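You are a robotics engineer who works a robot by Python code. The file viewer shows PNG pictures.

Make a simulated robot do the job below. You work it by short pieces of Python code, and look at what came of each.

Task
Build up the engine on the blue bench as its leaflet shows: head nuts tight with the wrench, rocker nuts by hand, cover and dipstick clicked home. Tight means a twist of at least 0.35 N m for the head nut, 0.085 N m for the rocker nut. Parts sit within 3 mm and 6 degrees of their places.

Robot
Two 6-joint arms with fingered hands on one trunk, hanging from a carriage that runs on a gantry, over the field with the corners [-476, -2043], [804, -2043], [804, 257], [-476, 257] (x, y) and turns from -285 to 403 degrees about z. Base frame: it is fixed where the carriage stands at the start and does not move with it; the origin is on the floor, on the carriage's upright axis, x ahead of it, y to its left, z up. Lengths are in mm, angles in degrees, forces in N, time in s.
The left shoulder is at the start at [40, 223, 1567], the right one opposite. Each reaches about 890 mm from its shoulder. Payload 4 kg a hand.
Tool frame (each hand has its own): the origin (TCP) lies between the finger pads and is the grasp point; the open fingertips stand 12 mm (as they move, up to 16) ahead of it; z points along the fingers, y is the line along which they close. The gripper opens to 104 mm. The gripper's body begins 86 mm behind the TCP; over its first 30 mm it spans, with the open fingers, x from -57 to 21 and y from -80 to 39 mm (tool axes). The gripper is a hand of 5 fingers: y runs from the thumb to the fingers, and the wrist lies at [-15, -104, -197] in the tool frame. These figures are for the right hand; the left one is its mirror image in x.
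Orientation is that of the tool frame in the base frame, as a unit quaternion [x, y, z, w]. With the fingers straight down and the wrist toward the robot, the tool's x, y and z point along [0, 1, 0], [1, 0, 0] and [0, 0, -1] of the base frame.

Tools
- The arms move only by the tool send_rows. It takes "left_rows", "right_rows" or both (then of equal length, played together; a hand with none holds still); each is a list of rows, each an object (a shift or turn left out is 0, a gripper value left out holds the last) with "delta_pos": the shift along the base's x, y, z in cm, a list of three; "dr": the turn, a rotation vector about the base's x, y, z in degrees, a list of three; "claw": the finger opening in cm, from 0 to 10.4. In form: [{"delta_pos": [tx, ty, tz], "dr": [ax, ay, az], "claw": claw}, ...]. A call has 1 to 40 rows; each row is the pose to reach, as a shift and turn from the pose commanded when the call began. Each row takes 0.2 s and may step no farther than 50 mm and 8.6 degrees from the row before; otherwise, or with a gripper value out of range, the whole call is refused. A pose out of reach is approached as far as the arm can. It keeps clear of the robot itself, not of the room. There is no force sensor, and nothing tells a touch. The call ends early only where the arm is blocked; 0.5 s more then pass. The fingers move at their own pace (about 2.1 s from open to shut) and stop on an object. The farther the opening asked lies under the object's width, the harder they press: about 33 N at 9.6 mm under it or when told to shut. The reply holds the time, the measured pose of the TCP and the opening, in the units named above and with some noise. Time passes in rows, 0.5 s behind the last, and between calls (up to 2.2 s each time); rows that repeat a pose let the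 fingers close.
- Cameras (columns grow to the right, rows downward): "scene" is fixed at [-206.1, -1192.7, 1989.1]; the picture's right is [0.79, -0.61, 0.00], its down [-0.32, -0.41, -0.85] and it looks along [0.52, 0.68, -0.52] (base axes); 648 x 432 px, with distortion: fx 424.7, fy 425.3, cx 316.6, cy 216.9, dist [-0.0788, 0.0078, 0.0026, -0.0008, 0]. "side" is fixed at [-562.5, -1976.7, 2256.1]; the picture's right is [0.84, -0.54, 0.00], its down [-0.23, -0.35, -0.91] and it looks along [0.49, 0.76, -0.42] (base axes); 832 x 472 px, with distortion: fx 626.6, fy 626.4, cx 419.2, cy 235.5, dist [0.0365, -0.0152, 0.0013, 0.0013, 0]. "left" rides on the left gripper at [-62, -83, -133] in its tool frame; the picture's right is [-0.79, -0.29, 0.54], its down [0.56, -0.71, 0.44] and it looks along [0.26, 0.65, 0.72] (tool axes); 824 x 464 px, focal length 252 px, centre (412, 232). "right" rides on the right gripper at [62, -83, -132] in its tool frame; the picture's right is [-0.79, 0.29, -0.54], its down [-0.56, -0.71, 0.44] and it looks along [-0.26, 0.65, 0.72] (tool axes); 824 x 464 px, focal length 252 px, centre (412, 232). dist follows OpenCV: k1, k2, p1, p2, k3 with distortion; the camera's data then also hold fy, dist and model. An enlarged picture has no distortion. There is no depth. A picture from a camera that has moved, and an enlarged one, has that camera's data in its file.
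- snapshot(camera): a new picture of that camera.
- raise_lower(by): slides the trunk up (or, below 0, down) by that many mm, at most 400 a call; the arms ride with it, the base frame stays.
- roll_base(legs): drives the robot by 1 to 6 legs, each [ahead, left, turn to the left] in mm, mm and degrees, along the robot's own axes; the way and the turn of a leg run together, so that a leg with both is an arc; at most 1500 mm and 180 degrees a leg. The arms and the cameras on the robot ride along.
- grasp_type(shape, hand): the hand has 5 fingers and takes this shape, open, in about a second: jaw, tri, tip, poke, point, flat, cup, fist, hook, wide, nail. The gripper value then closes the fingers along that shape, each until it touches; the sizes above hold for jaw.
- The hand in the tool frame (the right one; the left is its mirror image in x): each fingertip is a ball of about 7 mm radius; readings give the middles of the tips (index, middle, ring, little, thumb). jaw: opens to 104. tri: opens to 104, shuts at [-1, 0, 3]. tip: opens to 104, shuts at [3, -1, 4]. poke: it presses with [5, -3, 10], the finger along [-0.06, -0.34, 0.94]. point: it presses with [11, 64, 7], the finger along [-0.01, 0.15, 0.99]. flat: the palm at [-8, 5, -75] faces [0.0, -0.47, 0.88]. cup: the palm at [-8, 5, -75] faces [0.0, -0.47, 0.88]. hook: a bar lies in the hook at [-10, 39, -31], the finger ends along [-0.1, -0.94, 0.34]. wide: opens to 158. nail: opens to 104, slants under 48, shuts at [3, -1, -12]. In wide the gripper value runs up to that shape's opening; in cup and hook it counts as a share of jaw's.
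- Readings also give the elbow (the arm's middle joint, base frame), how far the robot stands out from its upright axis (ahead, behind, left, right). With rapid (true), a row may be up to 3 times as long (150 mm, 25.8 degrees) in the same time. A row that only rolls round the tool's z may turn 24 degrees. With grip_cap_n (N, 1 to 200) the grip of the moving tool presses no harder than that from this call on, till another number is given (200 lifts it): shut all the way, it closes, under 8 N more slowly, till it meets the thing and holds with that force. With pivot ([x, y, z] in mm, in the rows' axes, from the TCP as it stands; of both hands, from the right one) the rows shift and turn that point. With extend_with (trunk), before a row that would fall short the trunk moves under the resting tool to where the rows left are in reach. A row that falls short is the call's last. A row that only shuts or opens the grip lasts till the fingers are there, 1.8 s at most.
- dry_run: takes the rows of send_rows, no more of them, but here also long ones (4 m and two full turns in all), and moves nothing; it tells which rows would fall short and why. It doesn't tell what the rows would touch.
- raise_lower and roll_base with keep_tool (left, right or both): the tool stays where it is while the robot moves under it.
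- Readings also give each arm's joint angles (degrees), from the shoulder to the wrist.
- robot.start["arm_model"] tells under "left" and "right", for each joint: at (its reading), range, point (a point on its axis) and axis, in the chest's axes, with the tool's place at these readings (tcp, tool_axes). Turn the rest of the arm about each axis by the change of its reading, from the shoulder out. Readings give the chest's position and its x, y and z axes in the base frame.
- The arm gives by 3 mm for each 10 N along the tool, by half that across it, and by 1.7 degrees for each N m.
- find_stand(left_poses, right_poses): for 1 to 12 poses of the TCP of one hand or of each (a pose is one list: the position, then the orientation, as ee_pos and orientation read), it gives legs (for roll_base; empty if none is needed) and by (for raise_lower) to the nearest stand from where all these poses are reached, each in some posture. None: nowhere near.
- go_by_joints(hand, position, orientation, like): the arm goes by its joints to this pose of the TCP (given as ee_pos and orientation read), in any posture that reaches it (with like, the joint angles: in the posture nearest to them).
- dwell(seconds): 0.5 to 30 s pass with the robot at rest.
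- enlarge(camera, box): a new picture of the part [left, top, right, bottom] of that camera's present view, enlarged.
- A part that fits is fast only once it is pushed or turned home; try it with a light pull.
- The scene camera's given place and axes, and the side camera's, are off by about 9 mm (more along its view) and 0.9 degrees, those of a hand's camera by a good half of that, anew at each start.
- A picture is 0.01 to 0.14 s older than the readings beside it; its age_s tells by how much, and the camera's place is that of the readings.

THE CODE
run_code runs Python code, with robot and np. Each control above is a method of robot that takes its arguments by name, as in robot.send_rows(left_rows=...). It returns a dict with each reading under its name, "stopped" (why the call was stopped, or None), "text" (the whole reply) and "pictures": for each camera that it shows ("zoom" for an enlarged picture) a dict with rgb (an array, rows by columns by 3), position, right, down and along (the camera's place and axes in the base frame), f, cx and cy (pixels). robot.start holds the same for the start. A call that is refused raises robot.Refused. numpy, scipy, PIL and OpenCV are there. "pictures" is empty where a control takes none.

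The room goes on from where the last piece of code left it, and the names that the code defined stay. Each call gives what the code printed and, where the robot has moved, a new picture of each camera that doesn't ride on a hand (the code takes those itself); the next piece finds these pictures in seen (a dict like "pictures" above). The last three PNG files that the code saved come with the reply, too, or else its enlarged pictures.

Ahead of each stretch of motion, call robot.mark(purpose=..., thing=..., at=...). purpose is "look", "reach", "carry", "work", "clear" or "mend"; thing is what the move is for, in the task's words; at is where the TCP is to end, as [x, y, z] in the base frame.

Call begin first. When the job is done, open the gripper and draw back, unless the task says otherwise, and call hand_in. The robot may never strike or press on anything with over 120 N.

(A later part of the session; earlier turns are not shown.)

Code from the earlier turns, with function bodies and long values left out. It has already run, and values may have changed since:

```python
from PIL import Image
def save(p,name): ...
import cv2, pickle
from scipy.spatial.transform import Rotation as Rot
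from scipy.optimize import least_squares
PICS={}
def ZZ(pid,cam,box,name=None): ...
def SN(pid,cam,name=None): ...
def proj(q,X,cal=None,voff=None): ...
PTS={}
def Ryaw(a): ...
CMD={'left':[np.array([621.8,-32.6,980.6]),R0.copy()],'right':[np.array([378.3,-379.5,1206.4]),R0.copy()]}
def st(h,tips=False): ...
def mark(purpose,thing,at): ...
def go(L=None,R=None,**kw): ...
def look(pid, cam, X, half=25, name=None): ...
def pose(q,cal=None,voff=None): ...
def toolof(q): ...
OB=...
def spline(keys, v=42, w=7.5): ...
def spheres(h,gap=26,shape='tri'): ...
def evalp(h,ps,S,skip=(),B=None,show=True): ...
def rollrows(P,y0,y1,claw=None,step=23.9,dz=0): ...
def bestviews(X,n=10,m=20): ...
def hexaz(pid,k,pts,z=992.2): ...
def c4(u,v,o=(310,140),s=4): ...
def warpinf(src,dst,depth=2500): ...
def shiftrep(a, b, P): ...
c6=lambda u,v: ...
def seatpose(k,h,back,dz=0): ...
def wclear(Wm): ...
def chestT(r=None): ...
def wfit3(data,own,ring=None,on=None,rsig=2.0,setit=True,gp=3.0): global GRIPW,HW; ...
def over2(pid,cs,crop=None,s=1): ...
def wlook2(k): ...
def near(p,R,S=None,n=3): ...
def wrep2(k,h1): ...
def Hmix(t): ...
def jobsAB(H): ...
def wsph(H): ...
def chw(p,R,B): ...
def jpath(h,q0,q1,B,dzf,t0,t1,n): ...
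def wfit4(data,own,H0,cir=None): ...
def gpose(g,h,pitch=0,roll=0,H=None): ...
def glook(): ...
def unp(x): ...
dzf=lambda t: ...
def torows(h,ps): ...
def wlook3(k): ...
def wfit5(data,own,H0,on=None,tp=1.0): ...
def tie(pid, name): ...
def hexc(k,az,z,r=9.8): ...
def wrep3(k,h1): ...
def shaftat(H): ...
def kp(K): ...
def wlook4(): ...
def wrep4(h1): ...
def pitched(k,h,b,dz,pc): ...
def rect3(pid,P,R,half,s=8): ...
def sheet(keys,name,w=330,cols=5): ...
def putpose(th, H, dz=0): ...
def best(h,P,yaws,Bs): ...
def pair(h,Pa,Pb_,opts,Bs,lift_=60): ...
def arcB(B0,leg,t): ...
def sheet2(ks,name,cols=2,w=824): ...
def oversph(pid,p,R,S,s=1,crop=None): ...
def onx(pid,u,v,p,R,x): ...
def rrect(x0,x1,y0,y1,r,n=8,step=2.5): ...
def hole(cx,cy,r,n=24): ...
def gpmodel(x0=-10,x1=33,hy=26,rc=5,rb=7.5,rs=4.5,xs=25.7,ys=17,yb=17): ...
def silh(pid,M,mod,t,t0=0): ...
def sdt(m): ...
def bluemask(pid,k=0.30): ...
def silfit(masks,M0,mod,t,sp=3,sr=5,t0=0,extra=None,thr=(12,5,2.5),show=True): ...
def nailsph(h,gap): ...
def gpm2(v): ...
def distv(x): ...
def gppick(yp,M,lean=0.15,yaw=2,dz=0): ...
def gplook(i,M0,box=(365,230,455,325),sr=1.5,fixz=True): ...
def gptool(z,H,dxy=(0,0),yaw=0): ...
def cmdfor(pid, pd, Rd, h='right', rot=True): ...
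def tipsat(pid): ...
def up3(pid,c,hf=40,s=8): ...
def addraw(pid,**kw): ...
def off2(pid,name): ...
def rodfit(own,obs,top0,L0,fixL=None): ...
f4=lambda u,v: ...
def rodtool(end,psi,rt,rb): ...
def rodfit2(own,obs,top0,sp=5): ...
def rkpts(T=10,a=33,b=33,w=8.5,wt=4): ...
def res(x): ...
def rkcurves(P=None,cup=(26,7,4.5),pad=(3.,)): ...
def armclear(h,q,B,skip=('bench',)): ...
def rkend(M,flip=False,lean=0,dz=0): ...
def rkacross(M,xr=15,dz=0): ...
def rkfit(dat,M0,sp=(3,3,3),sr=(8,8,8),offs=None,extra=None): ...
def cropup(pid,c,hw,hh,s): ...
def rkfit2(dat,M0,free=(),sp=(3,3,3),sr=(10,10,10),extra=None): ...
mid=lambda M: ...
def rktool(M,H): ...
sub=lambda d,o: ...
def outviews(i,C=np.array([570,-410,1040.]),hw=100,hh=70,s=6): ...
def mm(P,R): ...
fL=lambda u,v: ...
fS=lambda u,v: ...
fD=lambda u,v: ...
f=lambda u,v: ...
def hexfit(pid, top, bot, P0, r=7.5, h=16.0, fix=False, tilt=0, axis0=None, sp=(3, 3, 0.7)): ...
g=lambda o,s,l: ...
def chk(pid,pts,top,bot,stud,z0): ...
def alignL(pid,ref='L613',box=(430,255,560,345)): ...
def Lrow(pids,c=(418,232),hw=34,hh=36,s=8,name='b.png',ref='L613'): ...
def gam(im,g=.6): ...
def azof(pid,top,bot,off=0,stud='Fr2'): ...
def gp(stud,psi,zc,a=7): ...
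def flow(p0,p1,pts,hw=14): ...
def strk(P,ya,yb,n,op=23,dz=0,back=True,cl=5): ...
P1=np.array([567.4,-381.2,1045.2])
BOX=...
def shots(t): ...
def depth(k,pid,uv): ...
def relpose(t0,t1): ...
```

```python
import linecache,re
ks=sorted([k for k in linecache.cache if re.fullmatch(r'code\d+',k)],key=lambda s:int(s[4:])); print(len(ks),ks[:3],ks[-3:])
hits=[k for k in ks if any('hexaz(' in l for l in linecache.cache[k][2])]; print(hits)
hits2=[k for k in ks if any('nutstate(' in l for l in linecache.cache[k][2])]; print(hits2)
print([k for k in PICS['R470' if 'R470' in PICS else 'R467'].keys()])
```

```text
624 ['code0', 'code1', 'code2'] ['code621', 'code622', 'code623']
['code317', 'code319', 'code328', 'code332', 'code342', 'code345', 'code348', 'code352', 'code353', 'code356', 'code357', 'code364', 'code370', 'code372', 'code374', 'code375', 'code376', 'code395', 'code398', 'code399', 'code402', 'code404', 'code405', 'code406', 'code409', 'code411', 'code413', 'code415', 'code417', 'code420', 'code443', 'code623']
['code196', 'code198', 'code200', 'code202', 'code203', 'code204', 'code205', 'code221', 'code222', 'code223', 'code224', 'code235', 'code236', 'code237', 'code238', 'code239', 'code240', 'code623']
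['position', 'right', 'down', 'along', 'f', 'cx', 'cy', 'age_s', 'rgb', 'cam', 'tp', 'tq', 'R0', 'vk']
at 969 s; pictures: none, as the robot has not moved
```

```python
def c4(u,v,o=(310,140),s=4): return (o[0]+u/s-.5,o[1]+v/s-.5)
for i in range(310,425):
    src=''.join(linecache.cache['code%d'%i][2])
    for m in re.finditer(r"hexaz\('(\w+)','(\w)',(\[.*?\])\)",src):
        try:
            o=(300,160) if i==352 else (100,270); c6=lambda u,v:c4(u,v,o,6)
            print(i,m.group(1),end=' '); hexaz(m.group(1),m.group(2),eval(m.group(3)))
        except Exception as e: print('err',e)
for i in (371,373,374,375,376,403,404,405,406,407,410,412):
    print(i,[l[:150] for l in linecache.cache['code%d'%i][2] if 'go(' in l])
```

```text
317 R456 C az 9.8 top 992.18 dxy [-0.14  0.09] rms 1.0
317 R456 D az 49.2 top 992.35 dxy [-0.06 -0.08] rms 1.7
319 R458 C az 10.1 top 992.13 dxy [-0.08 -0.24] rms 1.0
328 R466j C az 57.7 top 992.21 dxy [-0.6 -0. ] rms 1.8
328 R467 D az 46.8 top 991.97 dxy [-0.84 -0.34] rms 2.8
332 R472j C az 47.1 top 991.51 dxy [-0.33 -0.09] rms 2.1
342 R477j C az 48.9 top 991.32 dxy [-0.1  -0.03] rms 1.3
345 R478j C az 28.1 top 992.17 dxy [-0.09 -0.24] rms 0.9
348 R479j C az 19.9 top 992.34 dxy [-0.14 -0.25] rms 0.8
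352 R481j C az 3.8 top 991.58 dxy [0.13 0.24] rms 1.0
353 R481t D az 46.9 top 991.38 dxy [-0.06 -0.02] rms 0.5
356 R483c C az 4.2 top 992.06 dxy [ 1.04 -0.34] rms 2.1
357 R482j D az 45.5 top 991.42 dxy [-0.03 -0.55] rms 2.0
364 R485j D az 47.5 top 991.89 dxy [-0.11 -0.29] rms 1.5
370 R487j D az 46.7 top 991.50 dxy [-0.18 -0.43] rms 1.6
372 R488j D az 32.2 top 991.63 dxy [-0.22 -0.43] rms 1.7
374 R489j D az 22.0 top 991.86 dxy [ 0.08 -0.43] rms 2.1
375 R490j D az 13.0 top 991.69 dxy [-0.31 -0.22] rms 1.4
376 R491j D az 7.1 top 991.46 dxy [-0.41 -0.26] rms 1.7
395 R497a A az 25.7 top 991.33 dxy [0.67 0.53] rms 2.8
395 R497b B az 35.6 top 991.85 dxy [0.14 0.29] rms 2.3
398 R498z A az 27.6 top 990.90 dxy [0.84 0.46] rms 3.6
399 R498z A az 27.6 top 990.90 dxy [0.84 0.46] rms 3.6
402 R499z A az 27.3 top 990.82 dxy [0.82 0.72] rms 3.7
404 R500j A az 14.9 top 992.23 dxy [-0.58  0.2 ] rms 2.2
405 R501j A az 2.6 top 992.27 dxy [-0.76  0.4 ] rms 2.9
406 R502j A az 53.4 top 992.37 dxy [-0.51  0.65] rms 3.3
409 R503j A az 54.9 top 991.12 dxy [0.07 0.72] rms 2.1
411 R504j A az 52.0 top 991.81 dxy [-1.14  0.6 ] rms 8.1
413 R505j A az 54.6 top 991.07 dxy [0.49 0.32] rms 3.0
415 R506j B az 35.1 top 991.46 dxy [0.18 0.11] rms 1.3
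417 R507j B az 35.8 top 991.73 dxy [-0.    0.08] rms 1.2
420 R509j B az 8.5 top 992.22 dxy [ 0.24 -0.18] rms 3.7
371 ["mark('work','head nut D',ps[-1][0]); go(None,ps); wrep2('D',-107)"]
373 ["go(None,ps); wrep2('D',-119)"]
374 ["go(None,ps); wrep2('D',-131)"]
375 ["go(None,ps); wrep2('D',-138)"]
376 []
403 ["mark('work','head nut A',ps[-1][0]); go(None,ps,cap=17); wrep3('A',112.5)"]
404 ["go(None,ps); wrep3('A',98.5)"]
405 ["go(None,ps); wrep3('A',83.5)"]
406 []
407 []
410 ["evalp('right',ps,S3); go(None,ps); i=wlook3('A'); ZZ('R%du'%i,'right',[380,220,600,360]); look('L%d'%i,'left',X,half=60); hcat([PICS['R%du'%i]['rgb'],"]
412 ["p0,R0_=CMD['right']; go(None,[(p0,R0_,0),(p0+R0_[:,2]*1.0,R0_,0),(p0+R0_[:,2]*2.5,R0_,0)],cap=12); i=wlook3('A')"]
at 969 s; pictures: none, as the robot has not moved
```

```python
look('L658','left',[568,-410,1045],half=20); Lrow(['L658'],c=(415,255),hw=75,hh=55,s=7)
ZZ('R658','right',[320,215,490,345],'a.png'); print(proj('R658',[PTS['Fr1'],PTS['sB'],PTS['Fr2']]))
```

```text
[[442.7  229.3 ]
 [252.04 172.54]
 [561.25 373.73]]
at 969 s; pictures: b.png, a.png
```

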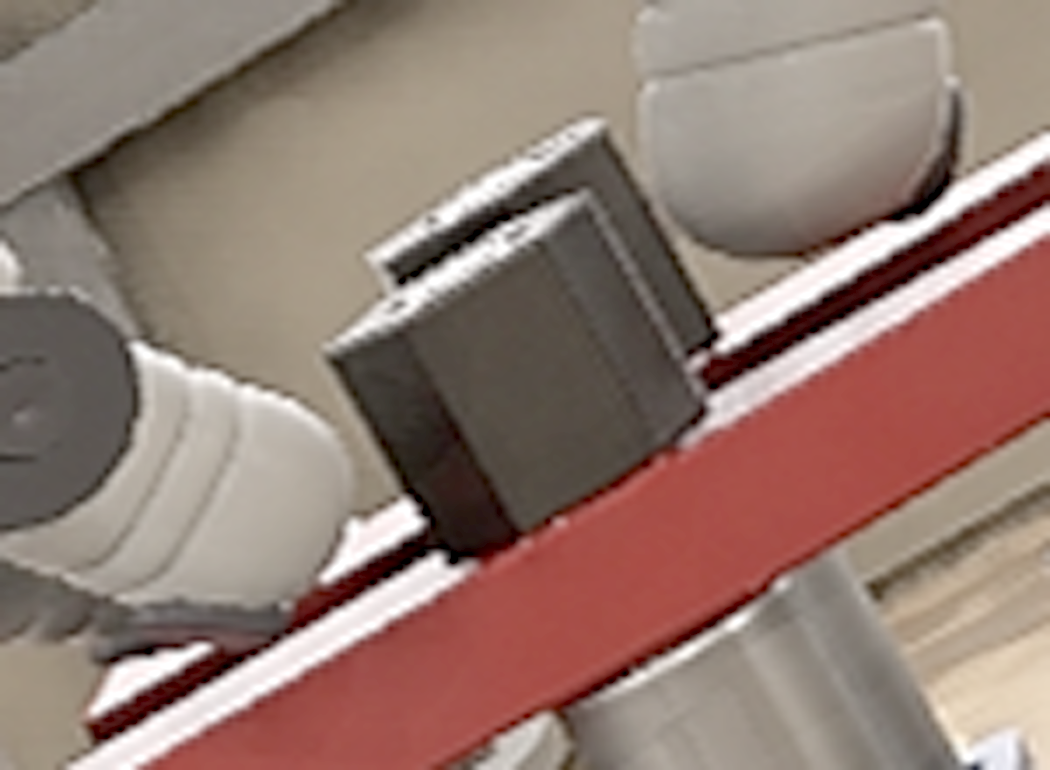

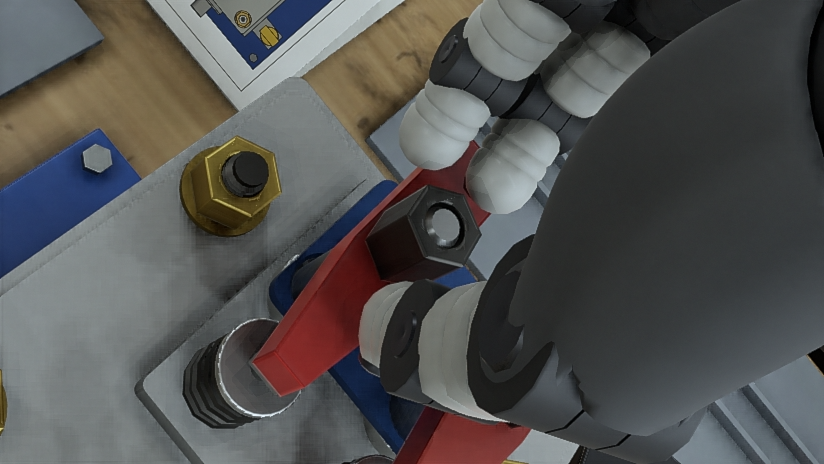

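```python
P1=np.array([567.2,-381.4,1043.9])
go(R=rollrows(P1,21.3,53,step=16)); st('right',True)
ZZ('R659','right',[320,215,490,345],'a.png'); look('L659','left',[568,-410,1045],half=20); Lrow(['L659'],c=(415,255),hw=75,hh=55,s=7)
print(proj('R659',[PTS['Fr1'],PTS['sB'],PTS['sA'],PTS['Fr2']]))
```

```text
right t 969.8 pos [ 567.6 -382.2 1042.1] yaw 53.0 err [ 0.4 -0.8 -1.8] [-0.36  0.36  0.02] gap 24.3 q [-16, 52, 0, 110, 75, -60, -47]
right t 969.8 pos [ 567.6 -382.2 1042.1] yaw 53.0 err [ 0.4 -0.8 -1.8] [-0.36  0.36  0.02] gap 24.3 q [-16, 52, 0, 110, 75, -60, -47]
   tips [[6.5, 18.7, 4.1], [-10.5, 19.4, 4.9], [-25.4, -6.2, -55.6], [-42.1, -9.3, -61.5], [-0.4, -20.7, 2.9]]
[[452.58 218.79]
 [326.13 151.79]
 [ -7.71 172.6 ]
 [502.58 412.4 ]]
at 970 s; pictures: scene, side, a.png, b.png
```

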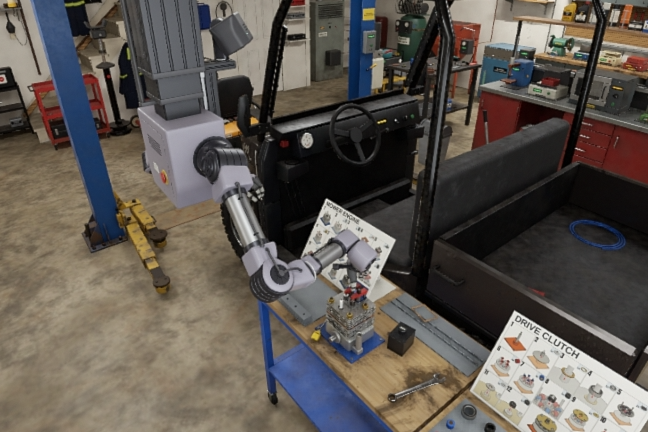

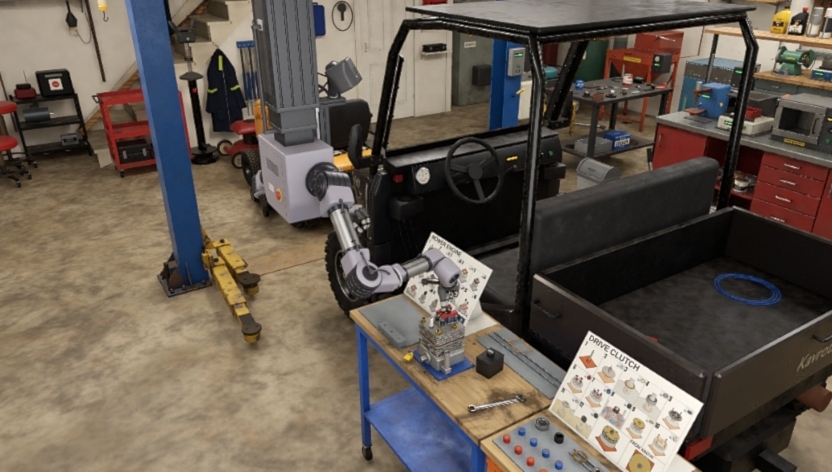

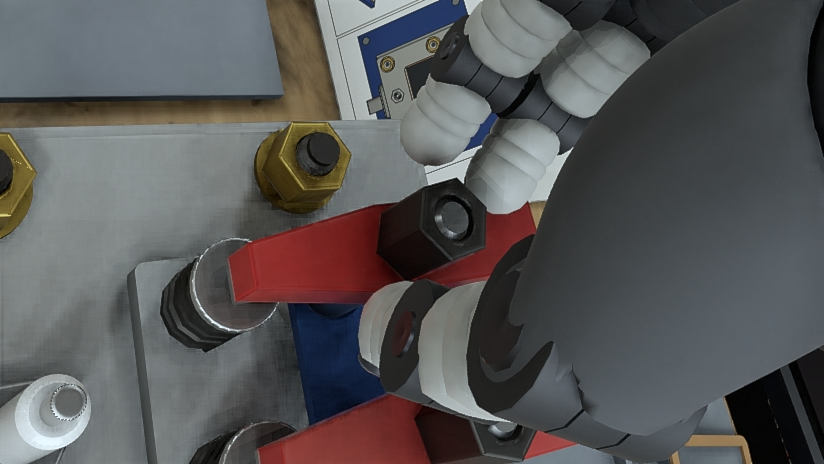

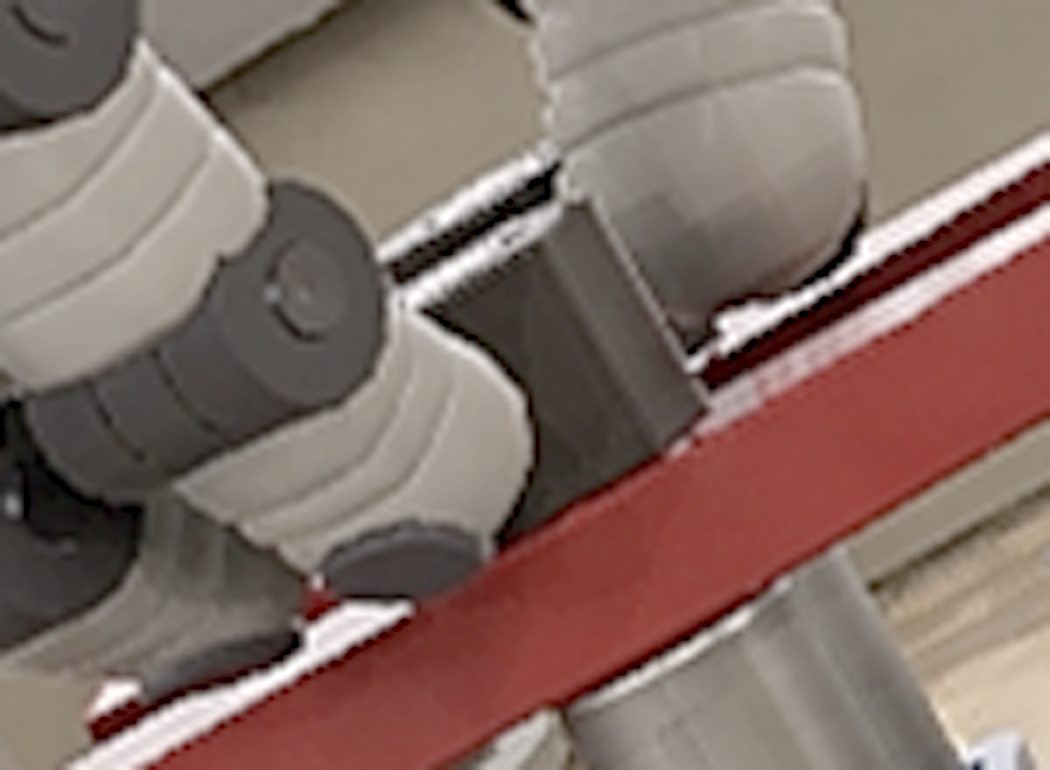

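```python
go(R=[(P1,Ryaw(53),3.5)],cap=23); st('right',True)
ZZ('R660','right',[345,235,475,320])
go(R=rollrows(P1,53,17,step=18)); st('right',True)
ZZ('R661','right',[345,235,475,320]); ZZ('R661w','right',[320,215,490,345],'b.png')
BOX={'w1':[620,60,760,140],'w2':[660,110,800,190],'b':[230,120,370,200],'l2':[300,30,440,110],'c':[240,240,380,320],'e':[250,360,390,440],'d':[440,330,580,410]}
shots('R661')
ims=[gam(cropup(k,(420,230),170,110,3)[0]) for k in('R660','R661')]; Image.fromarray(np.vstack(ims)).save('a.png'); save(PICS['R661w1'],'c.png')
```

```text
right t 971.3 pos [ 567.2 -383.1 1041.2] yaw 52.9 err [ 0.  -1.7 -2.7] [-0.33  0.47 -0.09] gap 7.5 q [-16, 52, 0, 110, 75, -60, -47]
right t 971.3 pos [ 567.2 -383.1 1041.2] yaw 52.9 err [ 0.  -1.7 -2.7] [-0.33  0.47 -0.09] gap 7.5 q [-16, 52, 0, 110, 75, -60, -47]
   tips [[7.9, 12.4, 4.0], [-10.0, 9.1, 3.5], [-25.5, -6.6, -59.9], [-41.8, -8.9, -65.3], [0.3, -9.4, 3.1]]
right t 972.2 pos [ 567.2 -382.8 1041.2] yaw 17.0 err [ 0.  -1.4 -2.7] [ 0.07  0.09 -0.01] gap 7.0 q [-25, 46, 0, 118, 40, -48, 1]
right t 972.2 pos [ 567.2 -382.8 1041.2] yaw 17.0 err [ 0.  -1.4 -2.7] [ 0.07  0.09 -0.01] gap 7.0 q [-25, 46, 0, 118, 40, -48, 1]
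   tips [[7.0, 11.8, 2.8], [-9.3, 8.3, 2.8], [-26.5, -5.2, -65.8], [-43.3, -7.2, -70.6], [-2.9, -9.7, 2.4]]
at 972 s; pictures: scene, side, b.png, a.png, c.png
```

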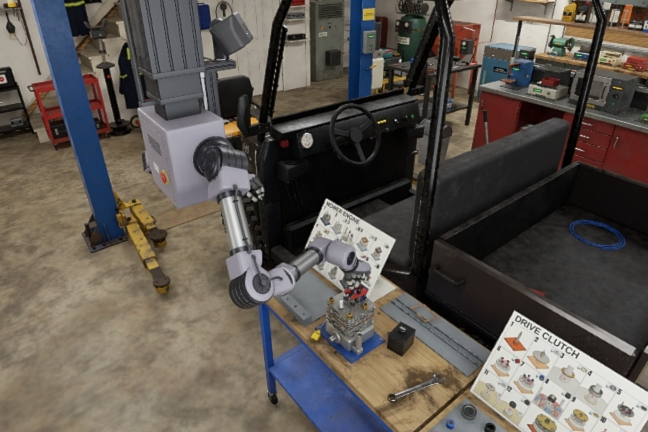

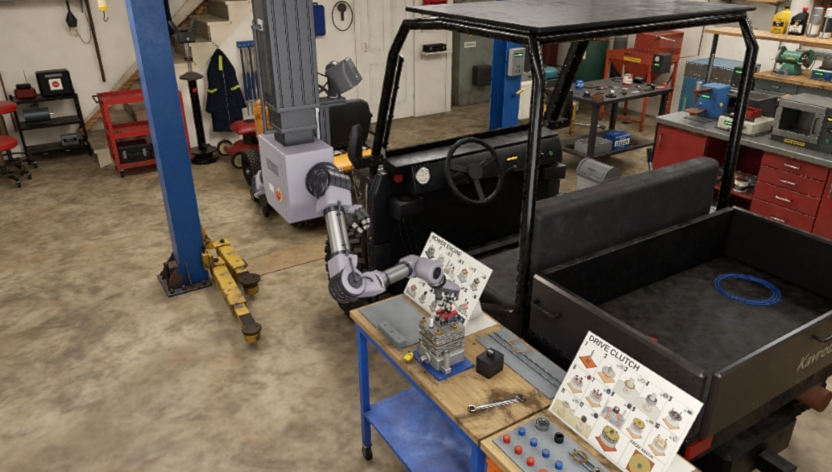

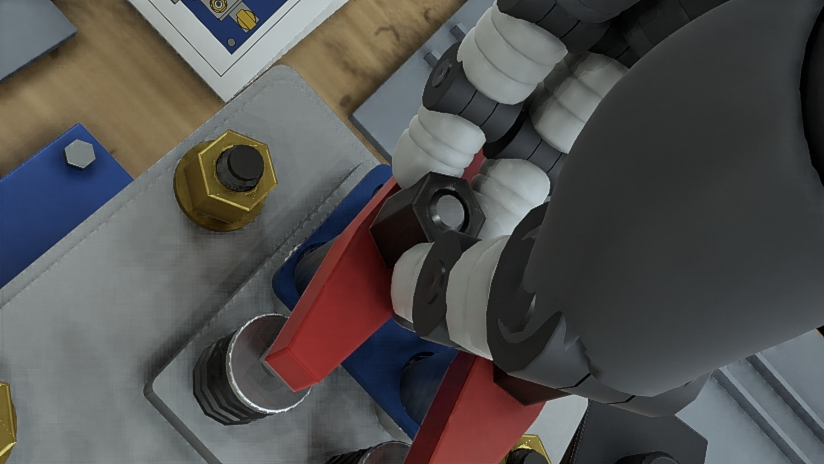

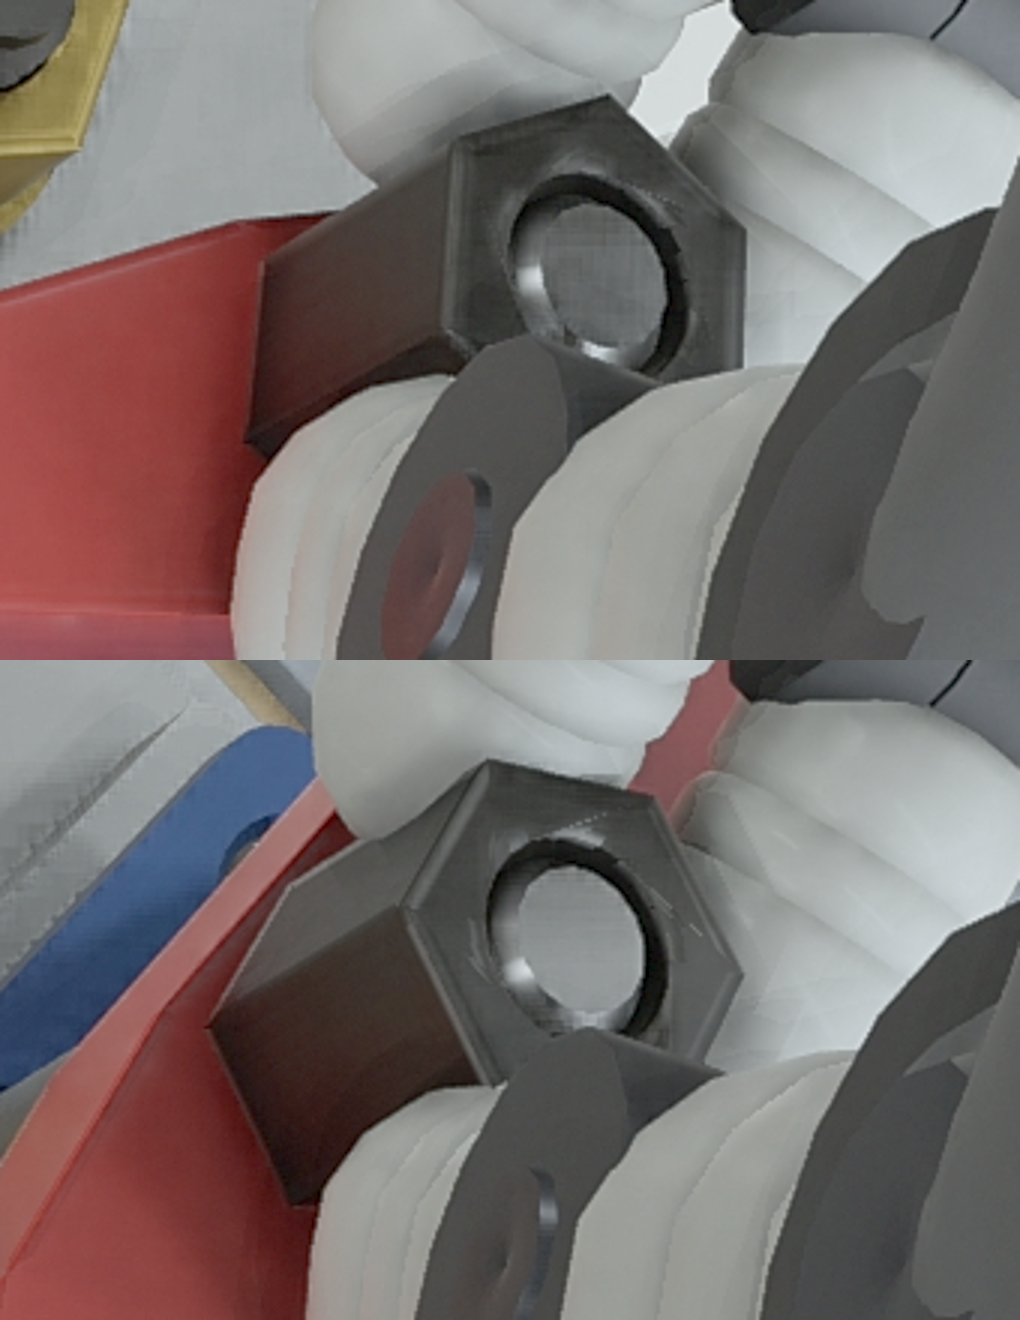

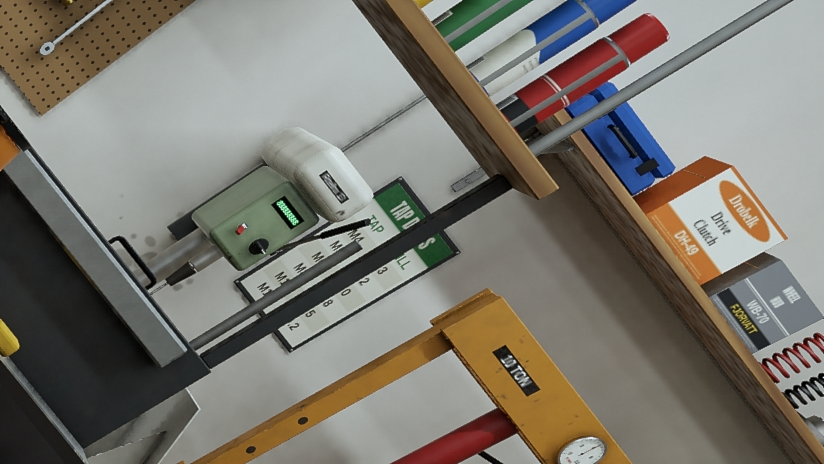

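```python
a=azof('R660',[(451,143),(609,95),(747,231),(440,330)],[(259,264),(246,441)],stud='Fr1')
a=azof('R661',[(485,759),(654,795),(744,974),(401,906)],[(206,1026),(289,1205),(290,884)],660,stud='Fr1')
go(R=[(P1,CMD['right'][1],24)]); st('right',True)
shots('R662'); x=relpose('R661','R662')
ZZ('R662','right',[345,235,475,320]); Image.fromarray(gam(cropup('R662',(420,230),170,110,3)[0])).save('a.png')
```

```text
top [ 568.45 -381.01 1044.88] az 9.4 r 8.06 h 15.61 tilt [-0.1  0.1] rms 0.79
top [ 567.07 -381.71 1044.16] az 8.7 r 8.06 h 15.61 tilt [-0.  0.] rms 0.27
right t 973.9 pos [ 567.  -382.2 1042.1] yaw 17.0 err [-0.2 -0.8 -1.8] [ 0.09 -0.07 -0.01] gap 25.8 q [-25, 46, 0, 118, 40, -49, 1]
right t 973.9 pos [ 567.  -382.2 1042.1] yaw 17.0 err [-0.2 -0.8 -1.8] [ 0.09 -0.07 -0.01] gap 25.8 q [-25, 46, 0, 118, 40, -49, 1]
   tips [[6.4, 18.8, 3.9], [-9.9, 19.1, 2.8], [-25.9, -6.9, -56.5], [-41.8, -9.7, -62.1], [0.2, -20.7, 3.7]]
w1 40 [-5.28  5.23] | w2 37 [-5.89  5.15] | b 40 [0.23 4.8 ] | l2 36 [1.45 5.74] | c 17 [2.48 7.4 ] | e 20 [ 3.16 13.88] | d 14 [0.53 6.92] | 
TCP shift [ 0.62  1.11 -0.06] rot deg [-0.033, -0.121, 0.026] rms 0.97
at 974 s; pictures: scene, side, a.png
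```

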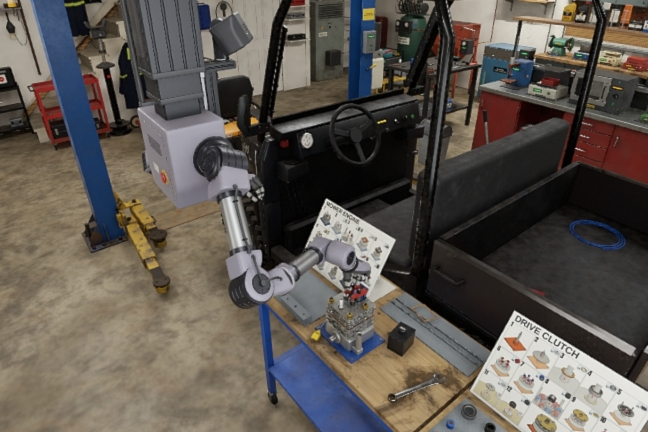

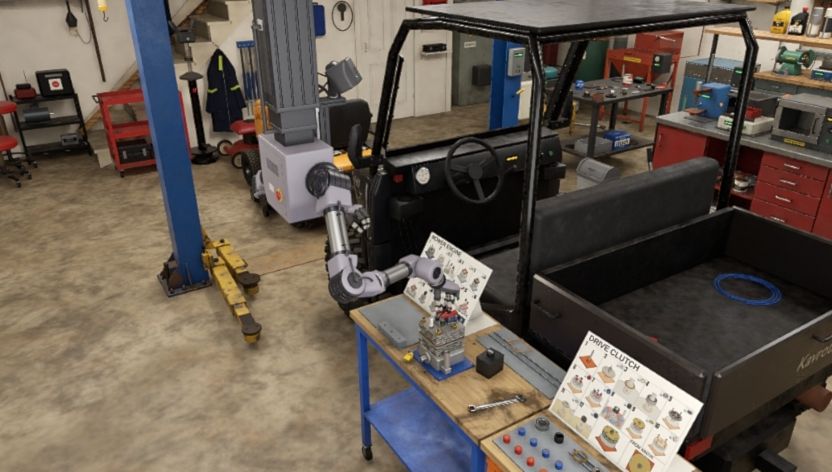

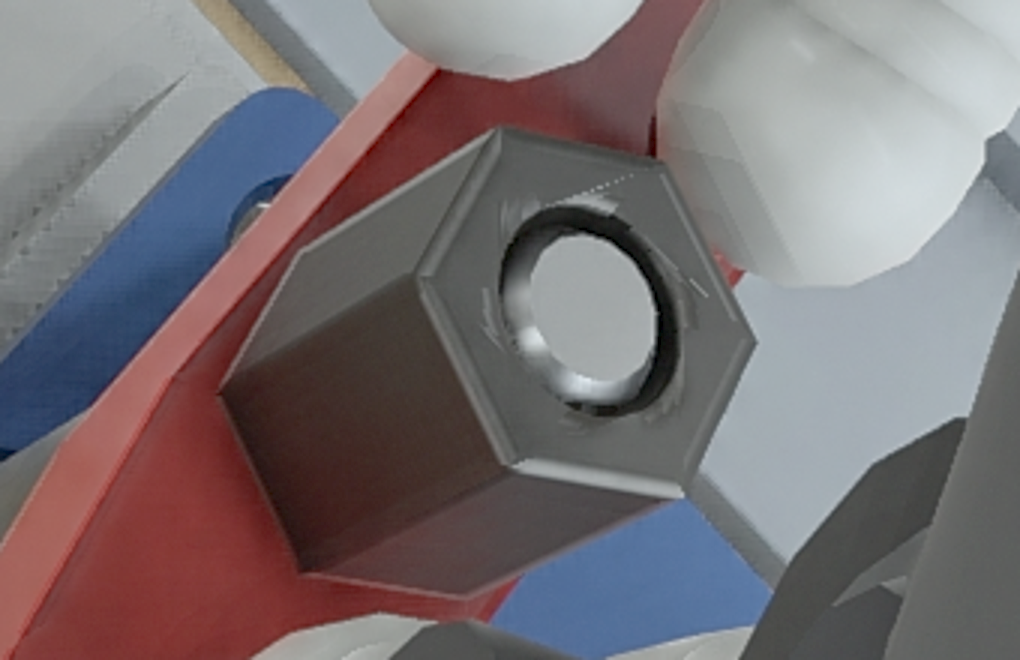

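```python
P1=np.array([567.4,-381.1,1043.9])
go(R=rollrows(P1,17,55,step=19)+[(P1,Ryaw(55),3.5)],cap=23); st('right',True)
ZZ('R663','right',[345,235,475,320])
go(R=rollrows(P1,55,-8,step=21)); st('right',True)
ZZ('R664','right',[345,235,475,320]); ZZ('R664w','right',[320,215,490,345],'b.png')
ims=[gam(cropup(k,(420,230),170,110,3)[0]) for k in('R663','R664')]; Image.fromarray(np.vstack(ims)).save('a.png')
```

```text
right t 976.0 pos [ 568.  -381.4 1040.3] yaw 55.0 err [ 0.6 -0.3 -3.6] [-0.15  0.29 -0.02] gap 9.6 q [-15, 52, 0, 109, 76, -61, -50]
right t 976.0 pos [ 568.  -381.4 1040.3] yaw 55.0 err [ 0.6 -0.3 -3.6] [-0.15  0.29 -0.02] gap 9.6 q [-15, 52, 0, 109, 76, -61, -50]
   tips [[6.6, 9.7, 3.3], [-9.7, 10.1, 3.2], [-26.4, -7.8, -56.9], [-42.3, -10.1, -63.3], [-0.1, -11.0, 1.9]]
right t 977.3 pos [ 568.  -381.8 1042. ] yaw -8.0 err [ 0.6 -0.7 -1.9] [0.17 0.15 0.05] gap 5.8 q [-24, 33, 0, 120, 15, -58, 26]
right t 977.3 pos [ 568.  -381.8 1042. ] yaw -8.0 err [ 0.6 -0.7 -1.9] [0.17 0.15 0.05] gap 5.8 q [-24, 33, 0, 120, 15, -58, 26]
   tips [[6.1, 11.2, 4.1], [-10.2, 6.3, 1.9], [-26.9, -3.8, -64.8], [-43.0, -6.9, -71.3], [-4.4, -9.8, 1.8]]
at 977 s; pictures: scene, side, b.png, a.png
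```

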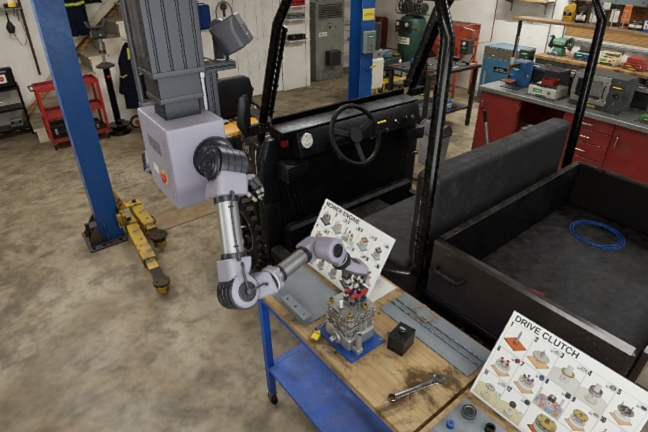

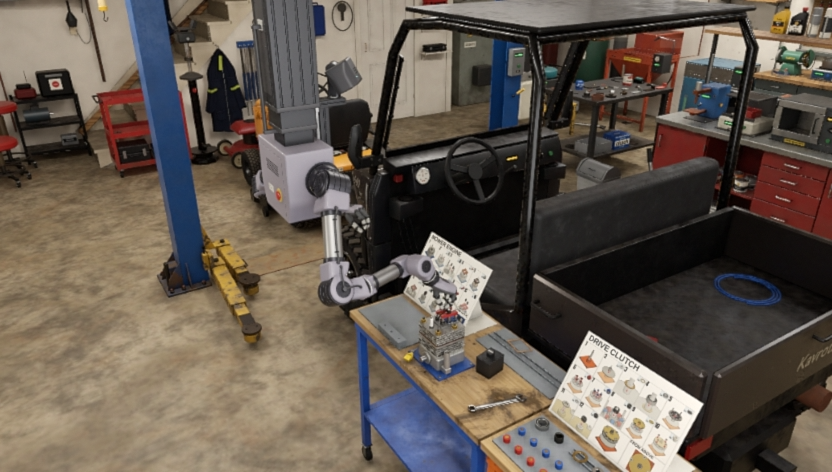

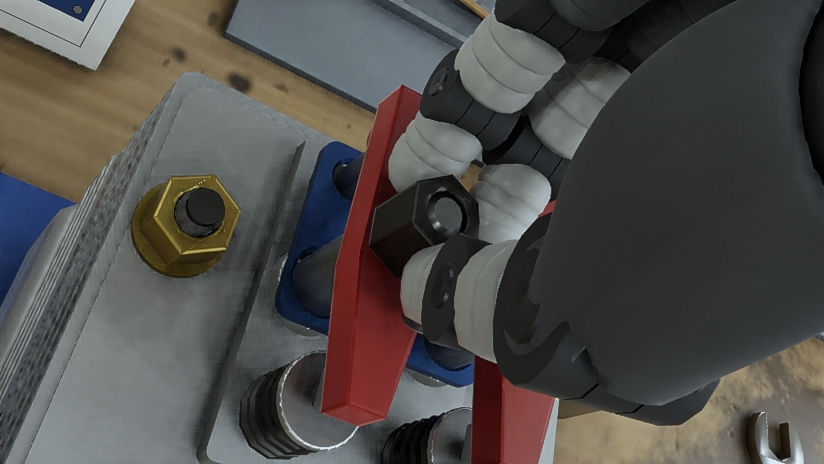

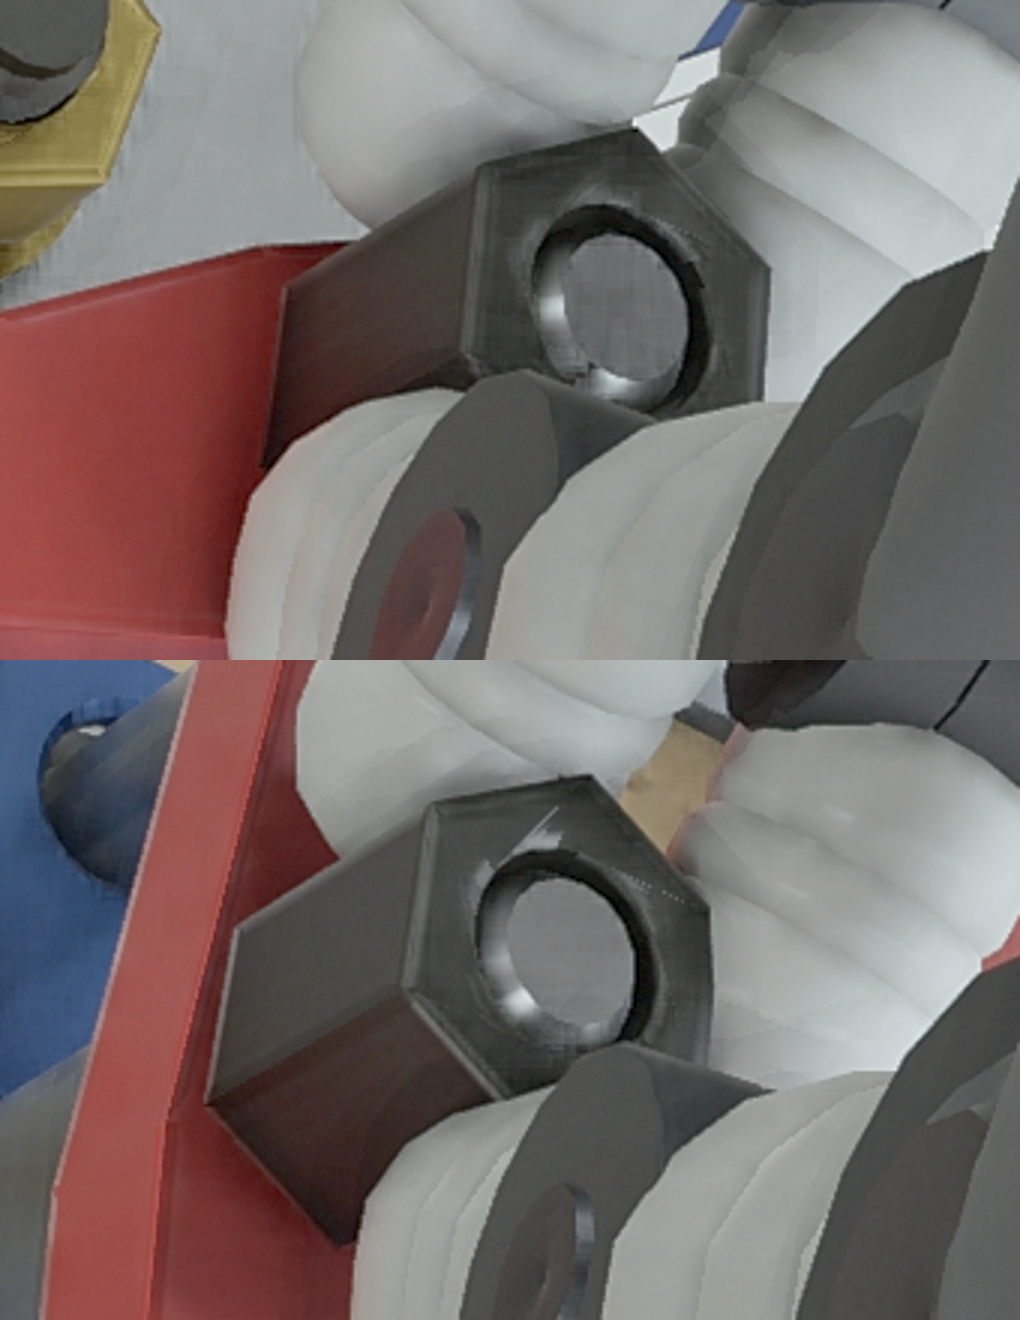

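```python
a=azof('R663',[(474,167),(636,127),(772,268),(459,355)],[(283,287),(263,467)],stud='Fr1')
a=azof('R664',[(426,804),(592,774),(712,908),(403,988)],[(234,930),(205,1104),(338,1246)],660,stud='Fr1')
```

```text
top [ 567.81 -381.79 1044.16] az 9.3 r 8.07 h 15.59 tilt [-0.2  0. ] rms 0.75
top [ 569.5  -381.46 1043.93] az 4.8 r 8.05 h 15.62 tilt [0.1 0. ] rms 1.12
at 977 s; pictures: none, as the robot has not moved
```

```python
p,R=CMD['right']; p=p.copy()
P2=np.array([567.6,-415.0,1044.2])
mark('reach','rocker nut',P2)
ps=[(p,R,24),(p+[0,0,9],R,None)]+spline([(p+[0,0,9],R),(p+[0,-6,20],Ryaw(-2)),(P2+[0,4,20],Ryaw(14)),(P2+[0,0,8],Ryaw(24))],v=16,w=8)+[(P2+[0,0,3],Ryaw(24),None),(P2,Ryaw(24),None)]
OB['rn2']=('c',(567.8,-414.6,1030),(567.8,-414.6,1038),8.1); OB['rn1']=('c',(567.8,-380.7,1030),(567.8,-380.7,1038),8.1)
o=evalp('right',ps,spheres('right',24),skip=('rs1','rs2','rk1','rk2'))
go(R=ps); st('right',True)
ZZ('R665','right',[320,215,490,345],'a.png'); look('L665','left',[568,-410,1045],half=20); Lrow(['L665'],c=(415,255),hw=75,hh=55,s=7)
print(proj('R665',[PTS['Fr1'],PTS['sB'],PTS['Fr2']]))
```

```text
[ 567. -381. 1044.] -8 m 20 step 1 (np.float64(3.6), 'rn1') [-24.  33.   0. 120.  14. -58.  26.]
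[ 567. -381. 1053.] -8 m 18 step 1 (np.float64(6.5), 'rn1') [-24.  34.   0. 122.  15. -59.  28.]
[ 567. -387. 1064.] -2 m 17 step 7 (np.float64(13.1), 'rn1') [-26.  42.   0. 123.  21. -56.  27.]
[ 567. -397. 1064.] 4 m 15 step 7 (np.float64(13.5), 'rn1') [-28.  49.   0. 121.  28. -49.  23.]
[ 568. -408. 1064.] 11 m 11 step 8 (np.float64(13.7), 'rn2') [-30.  56.   0. 120.  36. -43.  17.]
[ 568. -413. 1062.] 17 m 8 step 9 (np.float64(12.0), 'rn2') [-31.  59.   0. 118.  45. -39.   8.]
[ 568. -415. 1052.] 24 m 9 step 14 (np.float64(6.2), 'rn2') [-28.  59.   0. 115.  55. -40.  -6.]
[ 568. -415. 1047.] 24 m 10 step 2 (np.float64(4.3), 'rn2') [-28.  57.   0. 115.  55. -40.  -7.]
[ 568. -415. 1044.] 24 m 10 step 1 (np.float64(3.6), 'rn2') [-27.  57.   0. 114.  55. -41.  -8.]
min margin 8.4 max step 14 min clear 3.6
right t 980.6 pos [ 566.9 -414.3 1041.8] yaw 24.0 err [-0.7  0.7 -2.4] [ 0.09  0.35 -0.01] gap 23.0 q [-27, 56, 0, 114, 55, -41, -9]
right t 980.6 pos [ 566.9 -414.3 1041.8] yaw 24.0 err [-0.7  0.7 -2.4] [ 0.09  0.35 -0.01] gap 23.0 q [-27, 56, 0, 114, 55, -41, -9]
   tips [[7.5, 19.7, 3.3], [-10.5, 19.8, 4.3], [-26.5, -6.2, -55.7], [-41.8, -10.6, -61.8], [0.0, -20.7, 2.7]]
[[334.37  72.44]
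 [169.66  43.78]
 [447.8  221.8 ]]
at 981 s; pictures: scene, side, a.png, b.png
```

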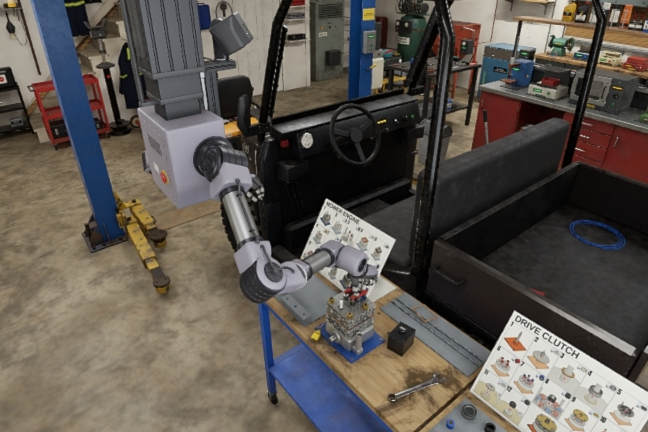

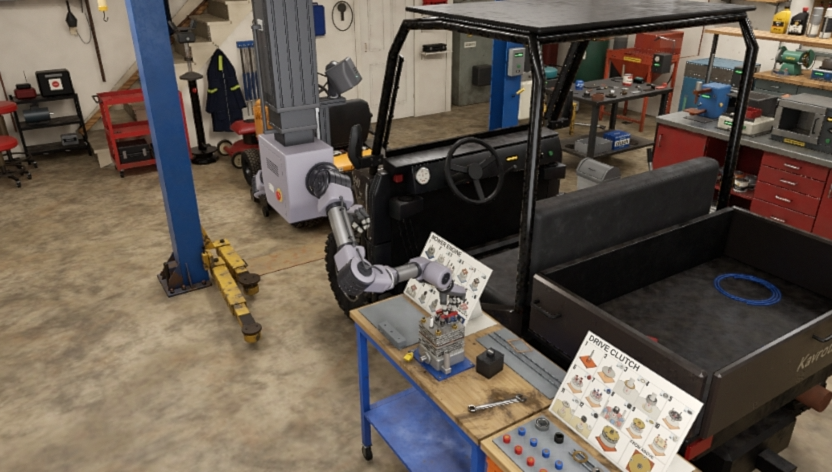

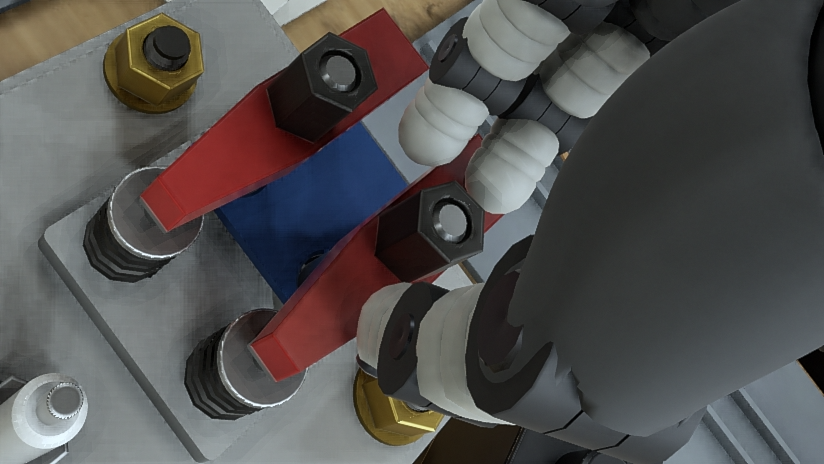

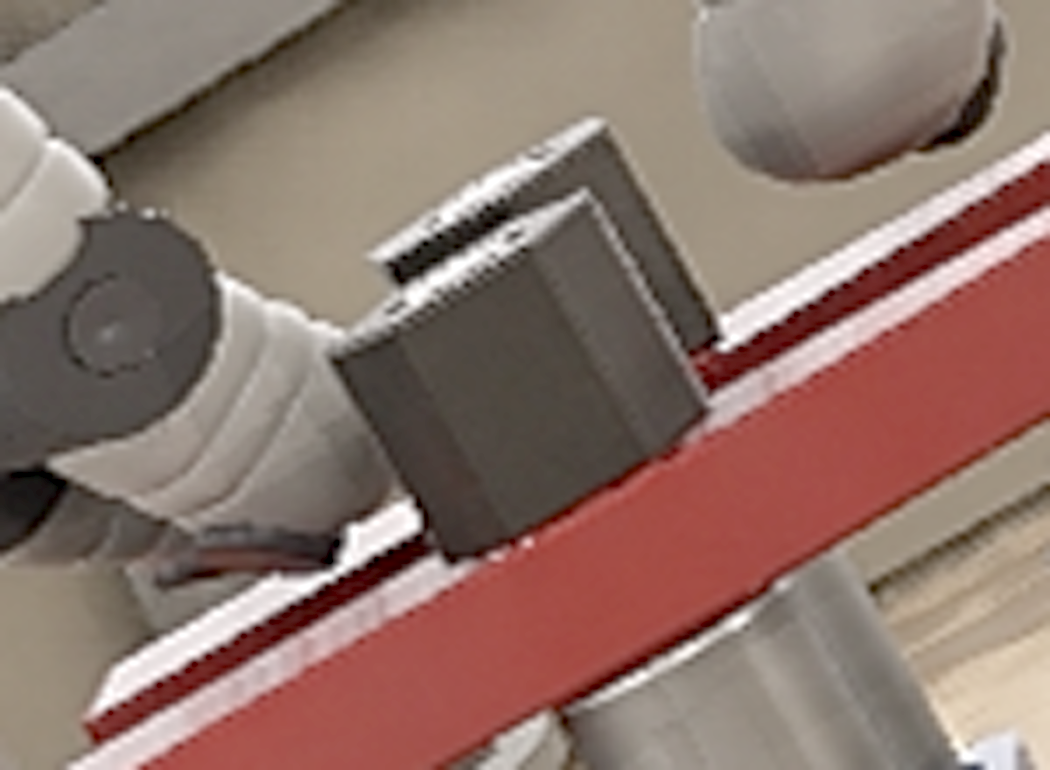

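```python
P2=P2+[0,0,-.5]; mark('work','rocker nut',P2)
go(R=[(P2,Ryaw(24),3.5)],cap=23); st('right',True)
ZZ('R666','right',[345,235,475,320])
go(R=rollrows(P2,24,-39,step=21)); st('right',True)
ZZ('R667','right',[345,235,475,320]); ZZ('R667w','right',[320,215,490,345],'b.png')
ims=[gam(cropup(k,(420,230),170,110,3)[0]) for k in('R666','R667')]; Image.fromarray(np.vstack(ims)).save('a.png')
```

```text
right t 982.6 pos [ 566.7 -413.9 1041.3] yaw 23.9 err [-0.9  1.1 -2.4] [ 0.12  0.19 -0.08] gap 7.8 q [-27, 56, 0, 114, 55, -41, -9]
right t 982.6 pos [ 566.7 -413.9 1041.3] yaw 23.9 err [-0.9  1.1 -2.4] [ 0.12  0.19 -0.08] gap 7.8 q [-27, 56, 0, 114, 55, -41, -9]
   tips [[6.2, 9.2, 3.6], [-10.5, 10.6, 3.0], [-27.1, -4.8, -65.4], [-43.1, -8.2, -69.8], [-0.3, -12.2, 1.8]]
right t 983.8 pos [ 568.3 -415.2 1043. ] yaw -39.1 err [ 0.7 -0.2 -0.7] [ 0.41  0.2  -0.07] gap 6.8 q [-19, 26, 0, 116, -4, -71, 52]
right t 983.8 pos [ 568.3 -415.2 1043. ] yaw -39.1 err [ 0.7 -0.2 -0.7] [ 0.41  0.2  -0.07] gap 6.8 q [-19, 26, 0, 116, -4, -71, 52]
   tips [[6.3, 11.0, 3.2], [-9.4, 7.2, 1.7], [-26.8, -5.5, -66.1], [-42.4, -7.2, -70.4], [-5.0, -10.4, 1.5]]
at 984 s; pictures: scene, side, b.png, a.png
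```

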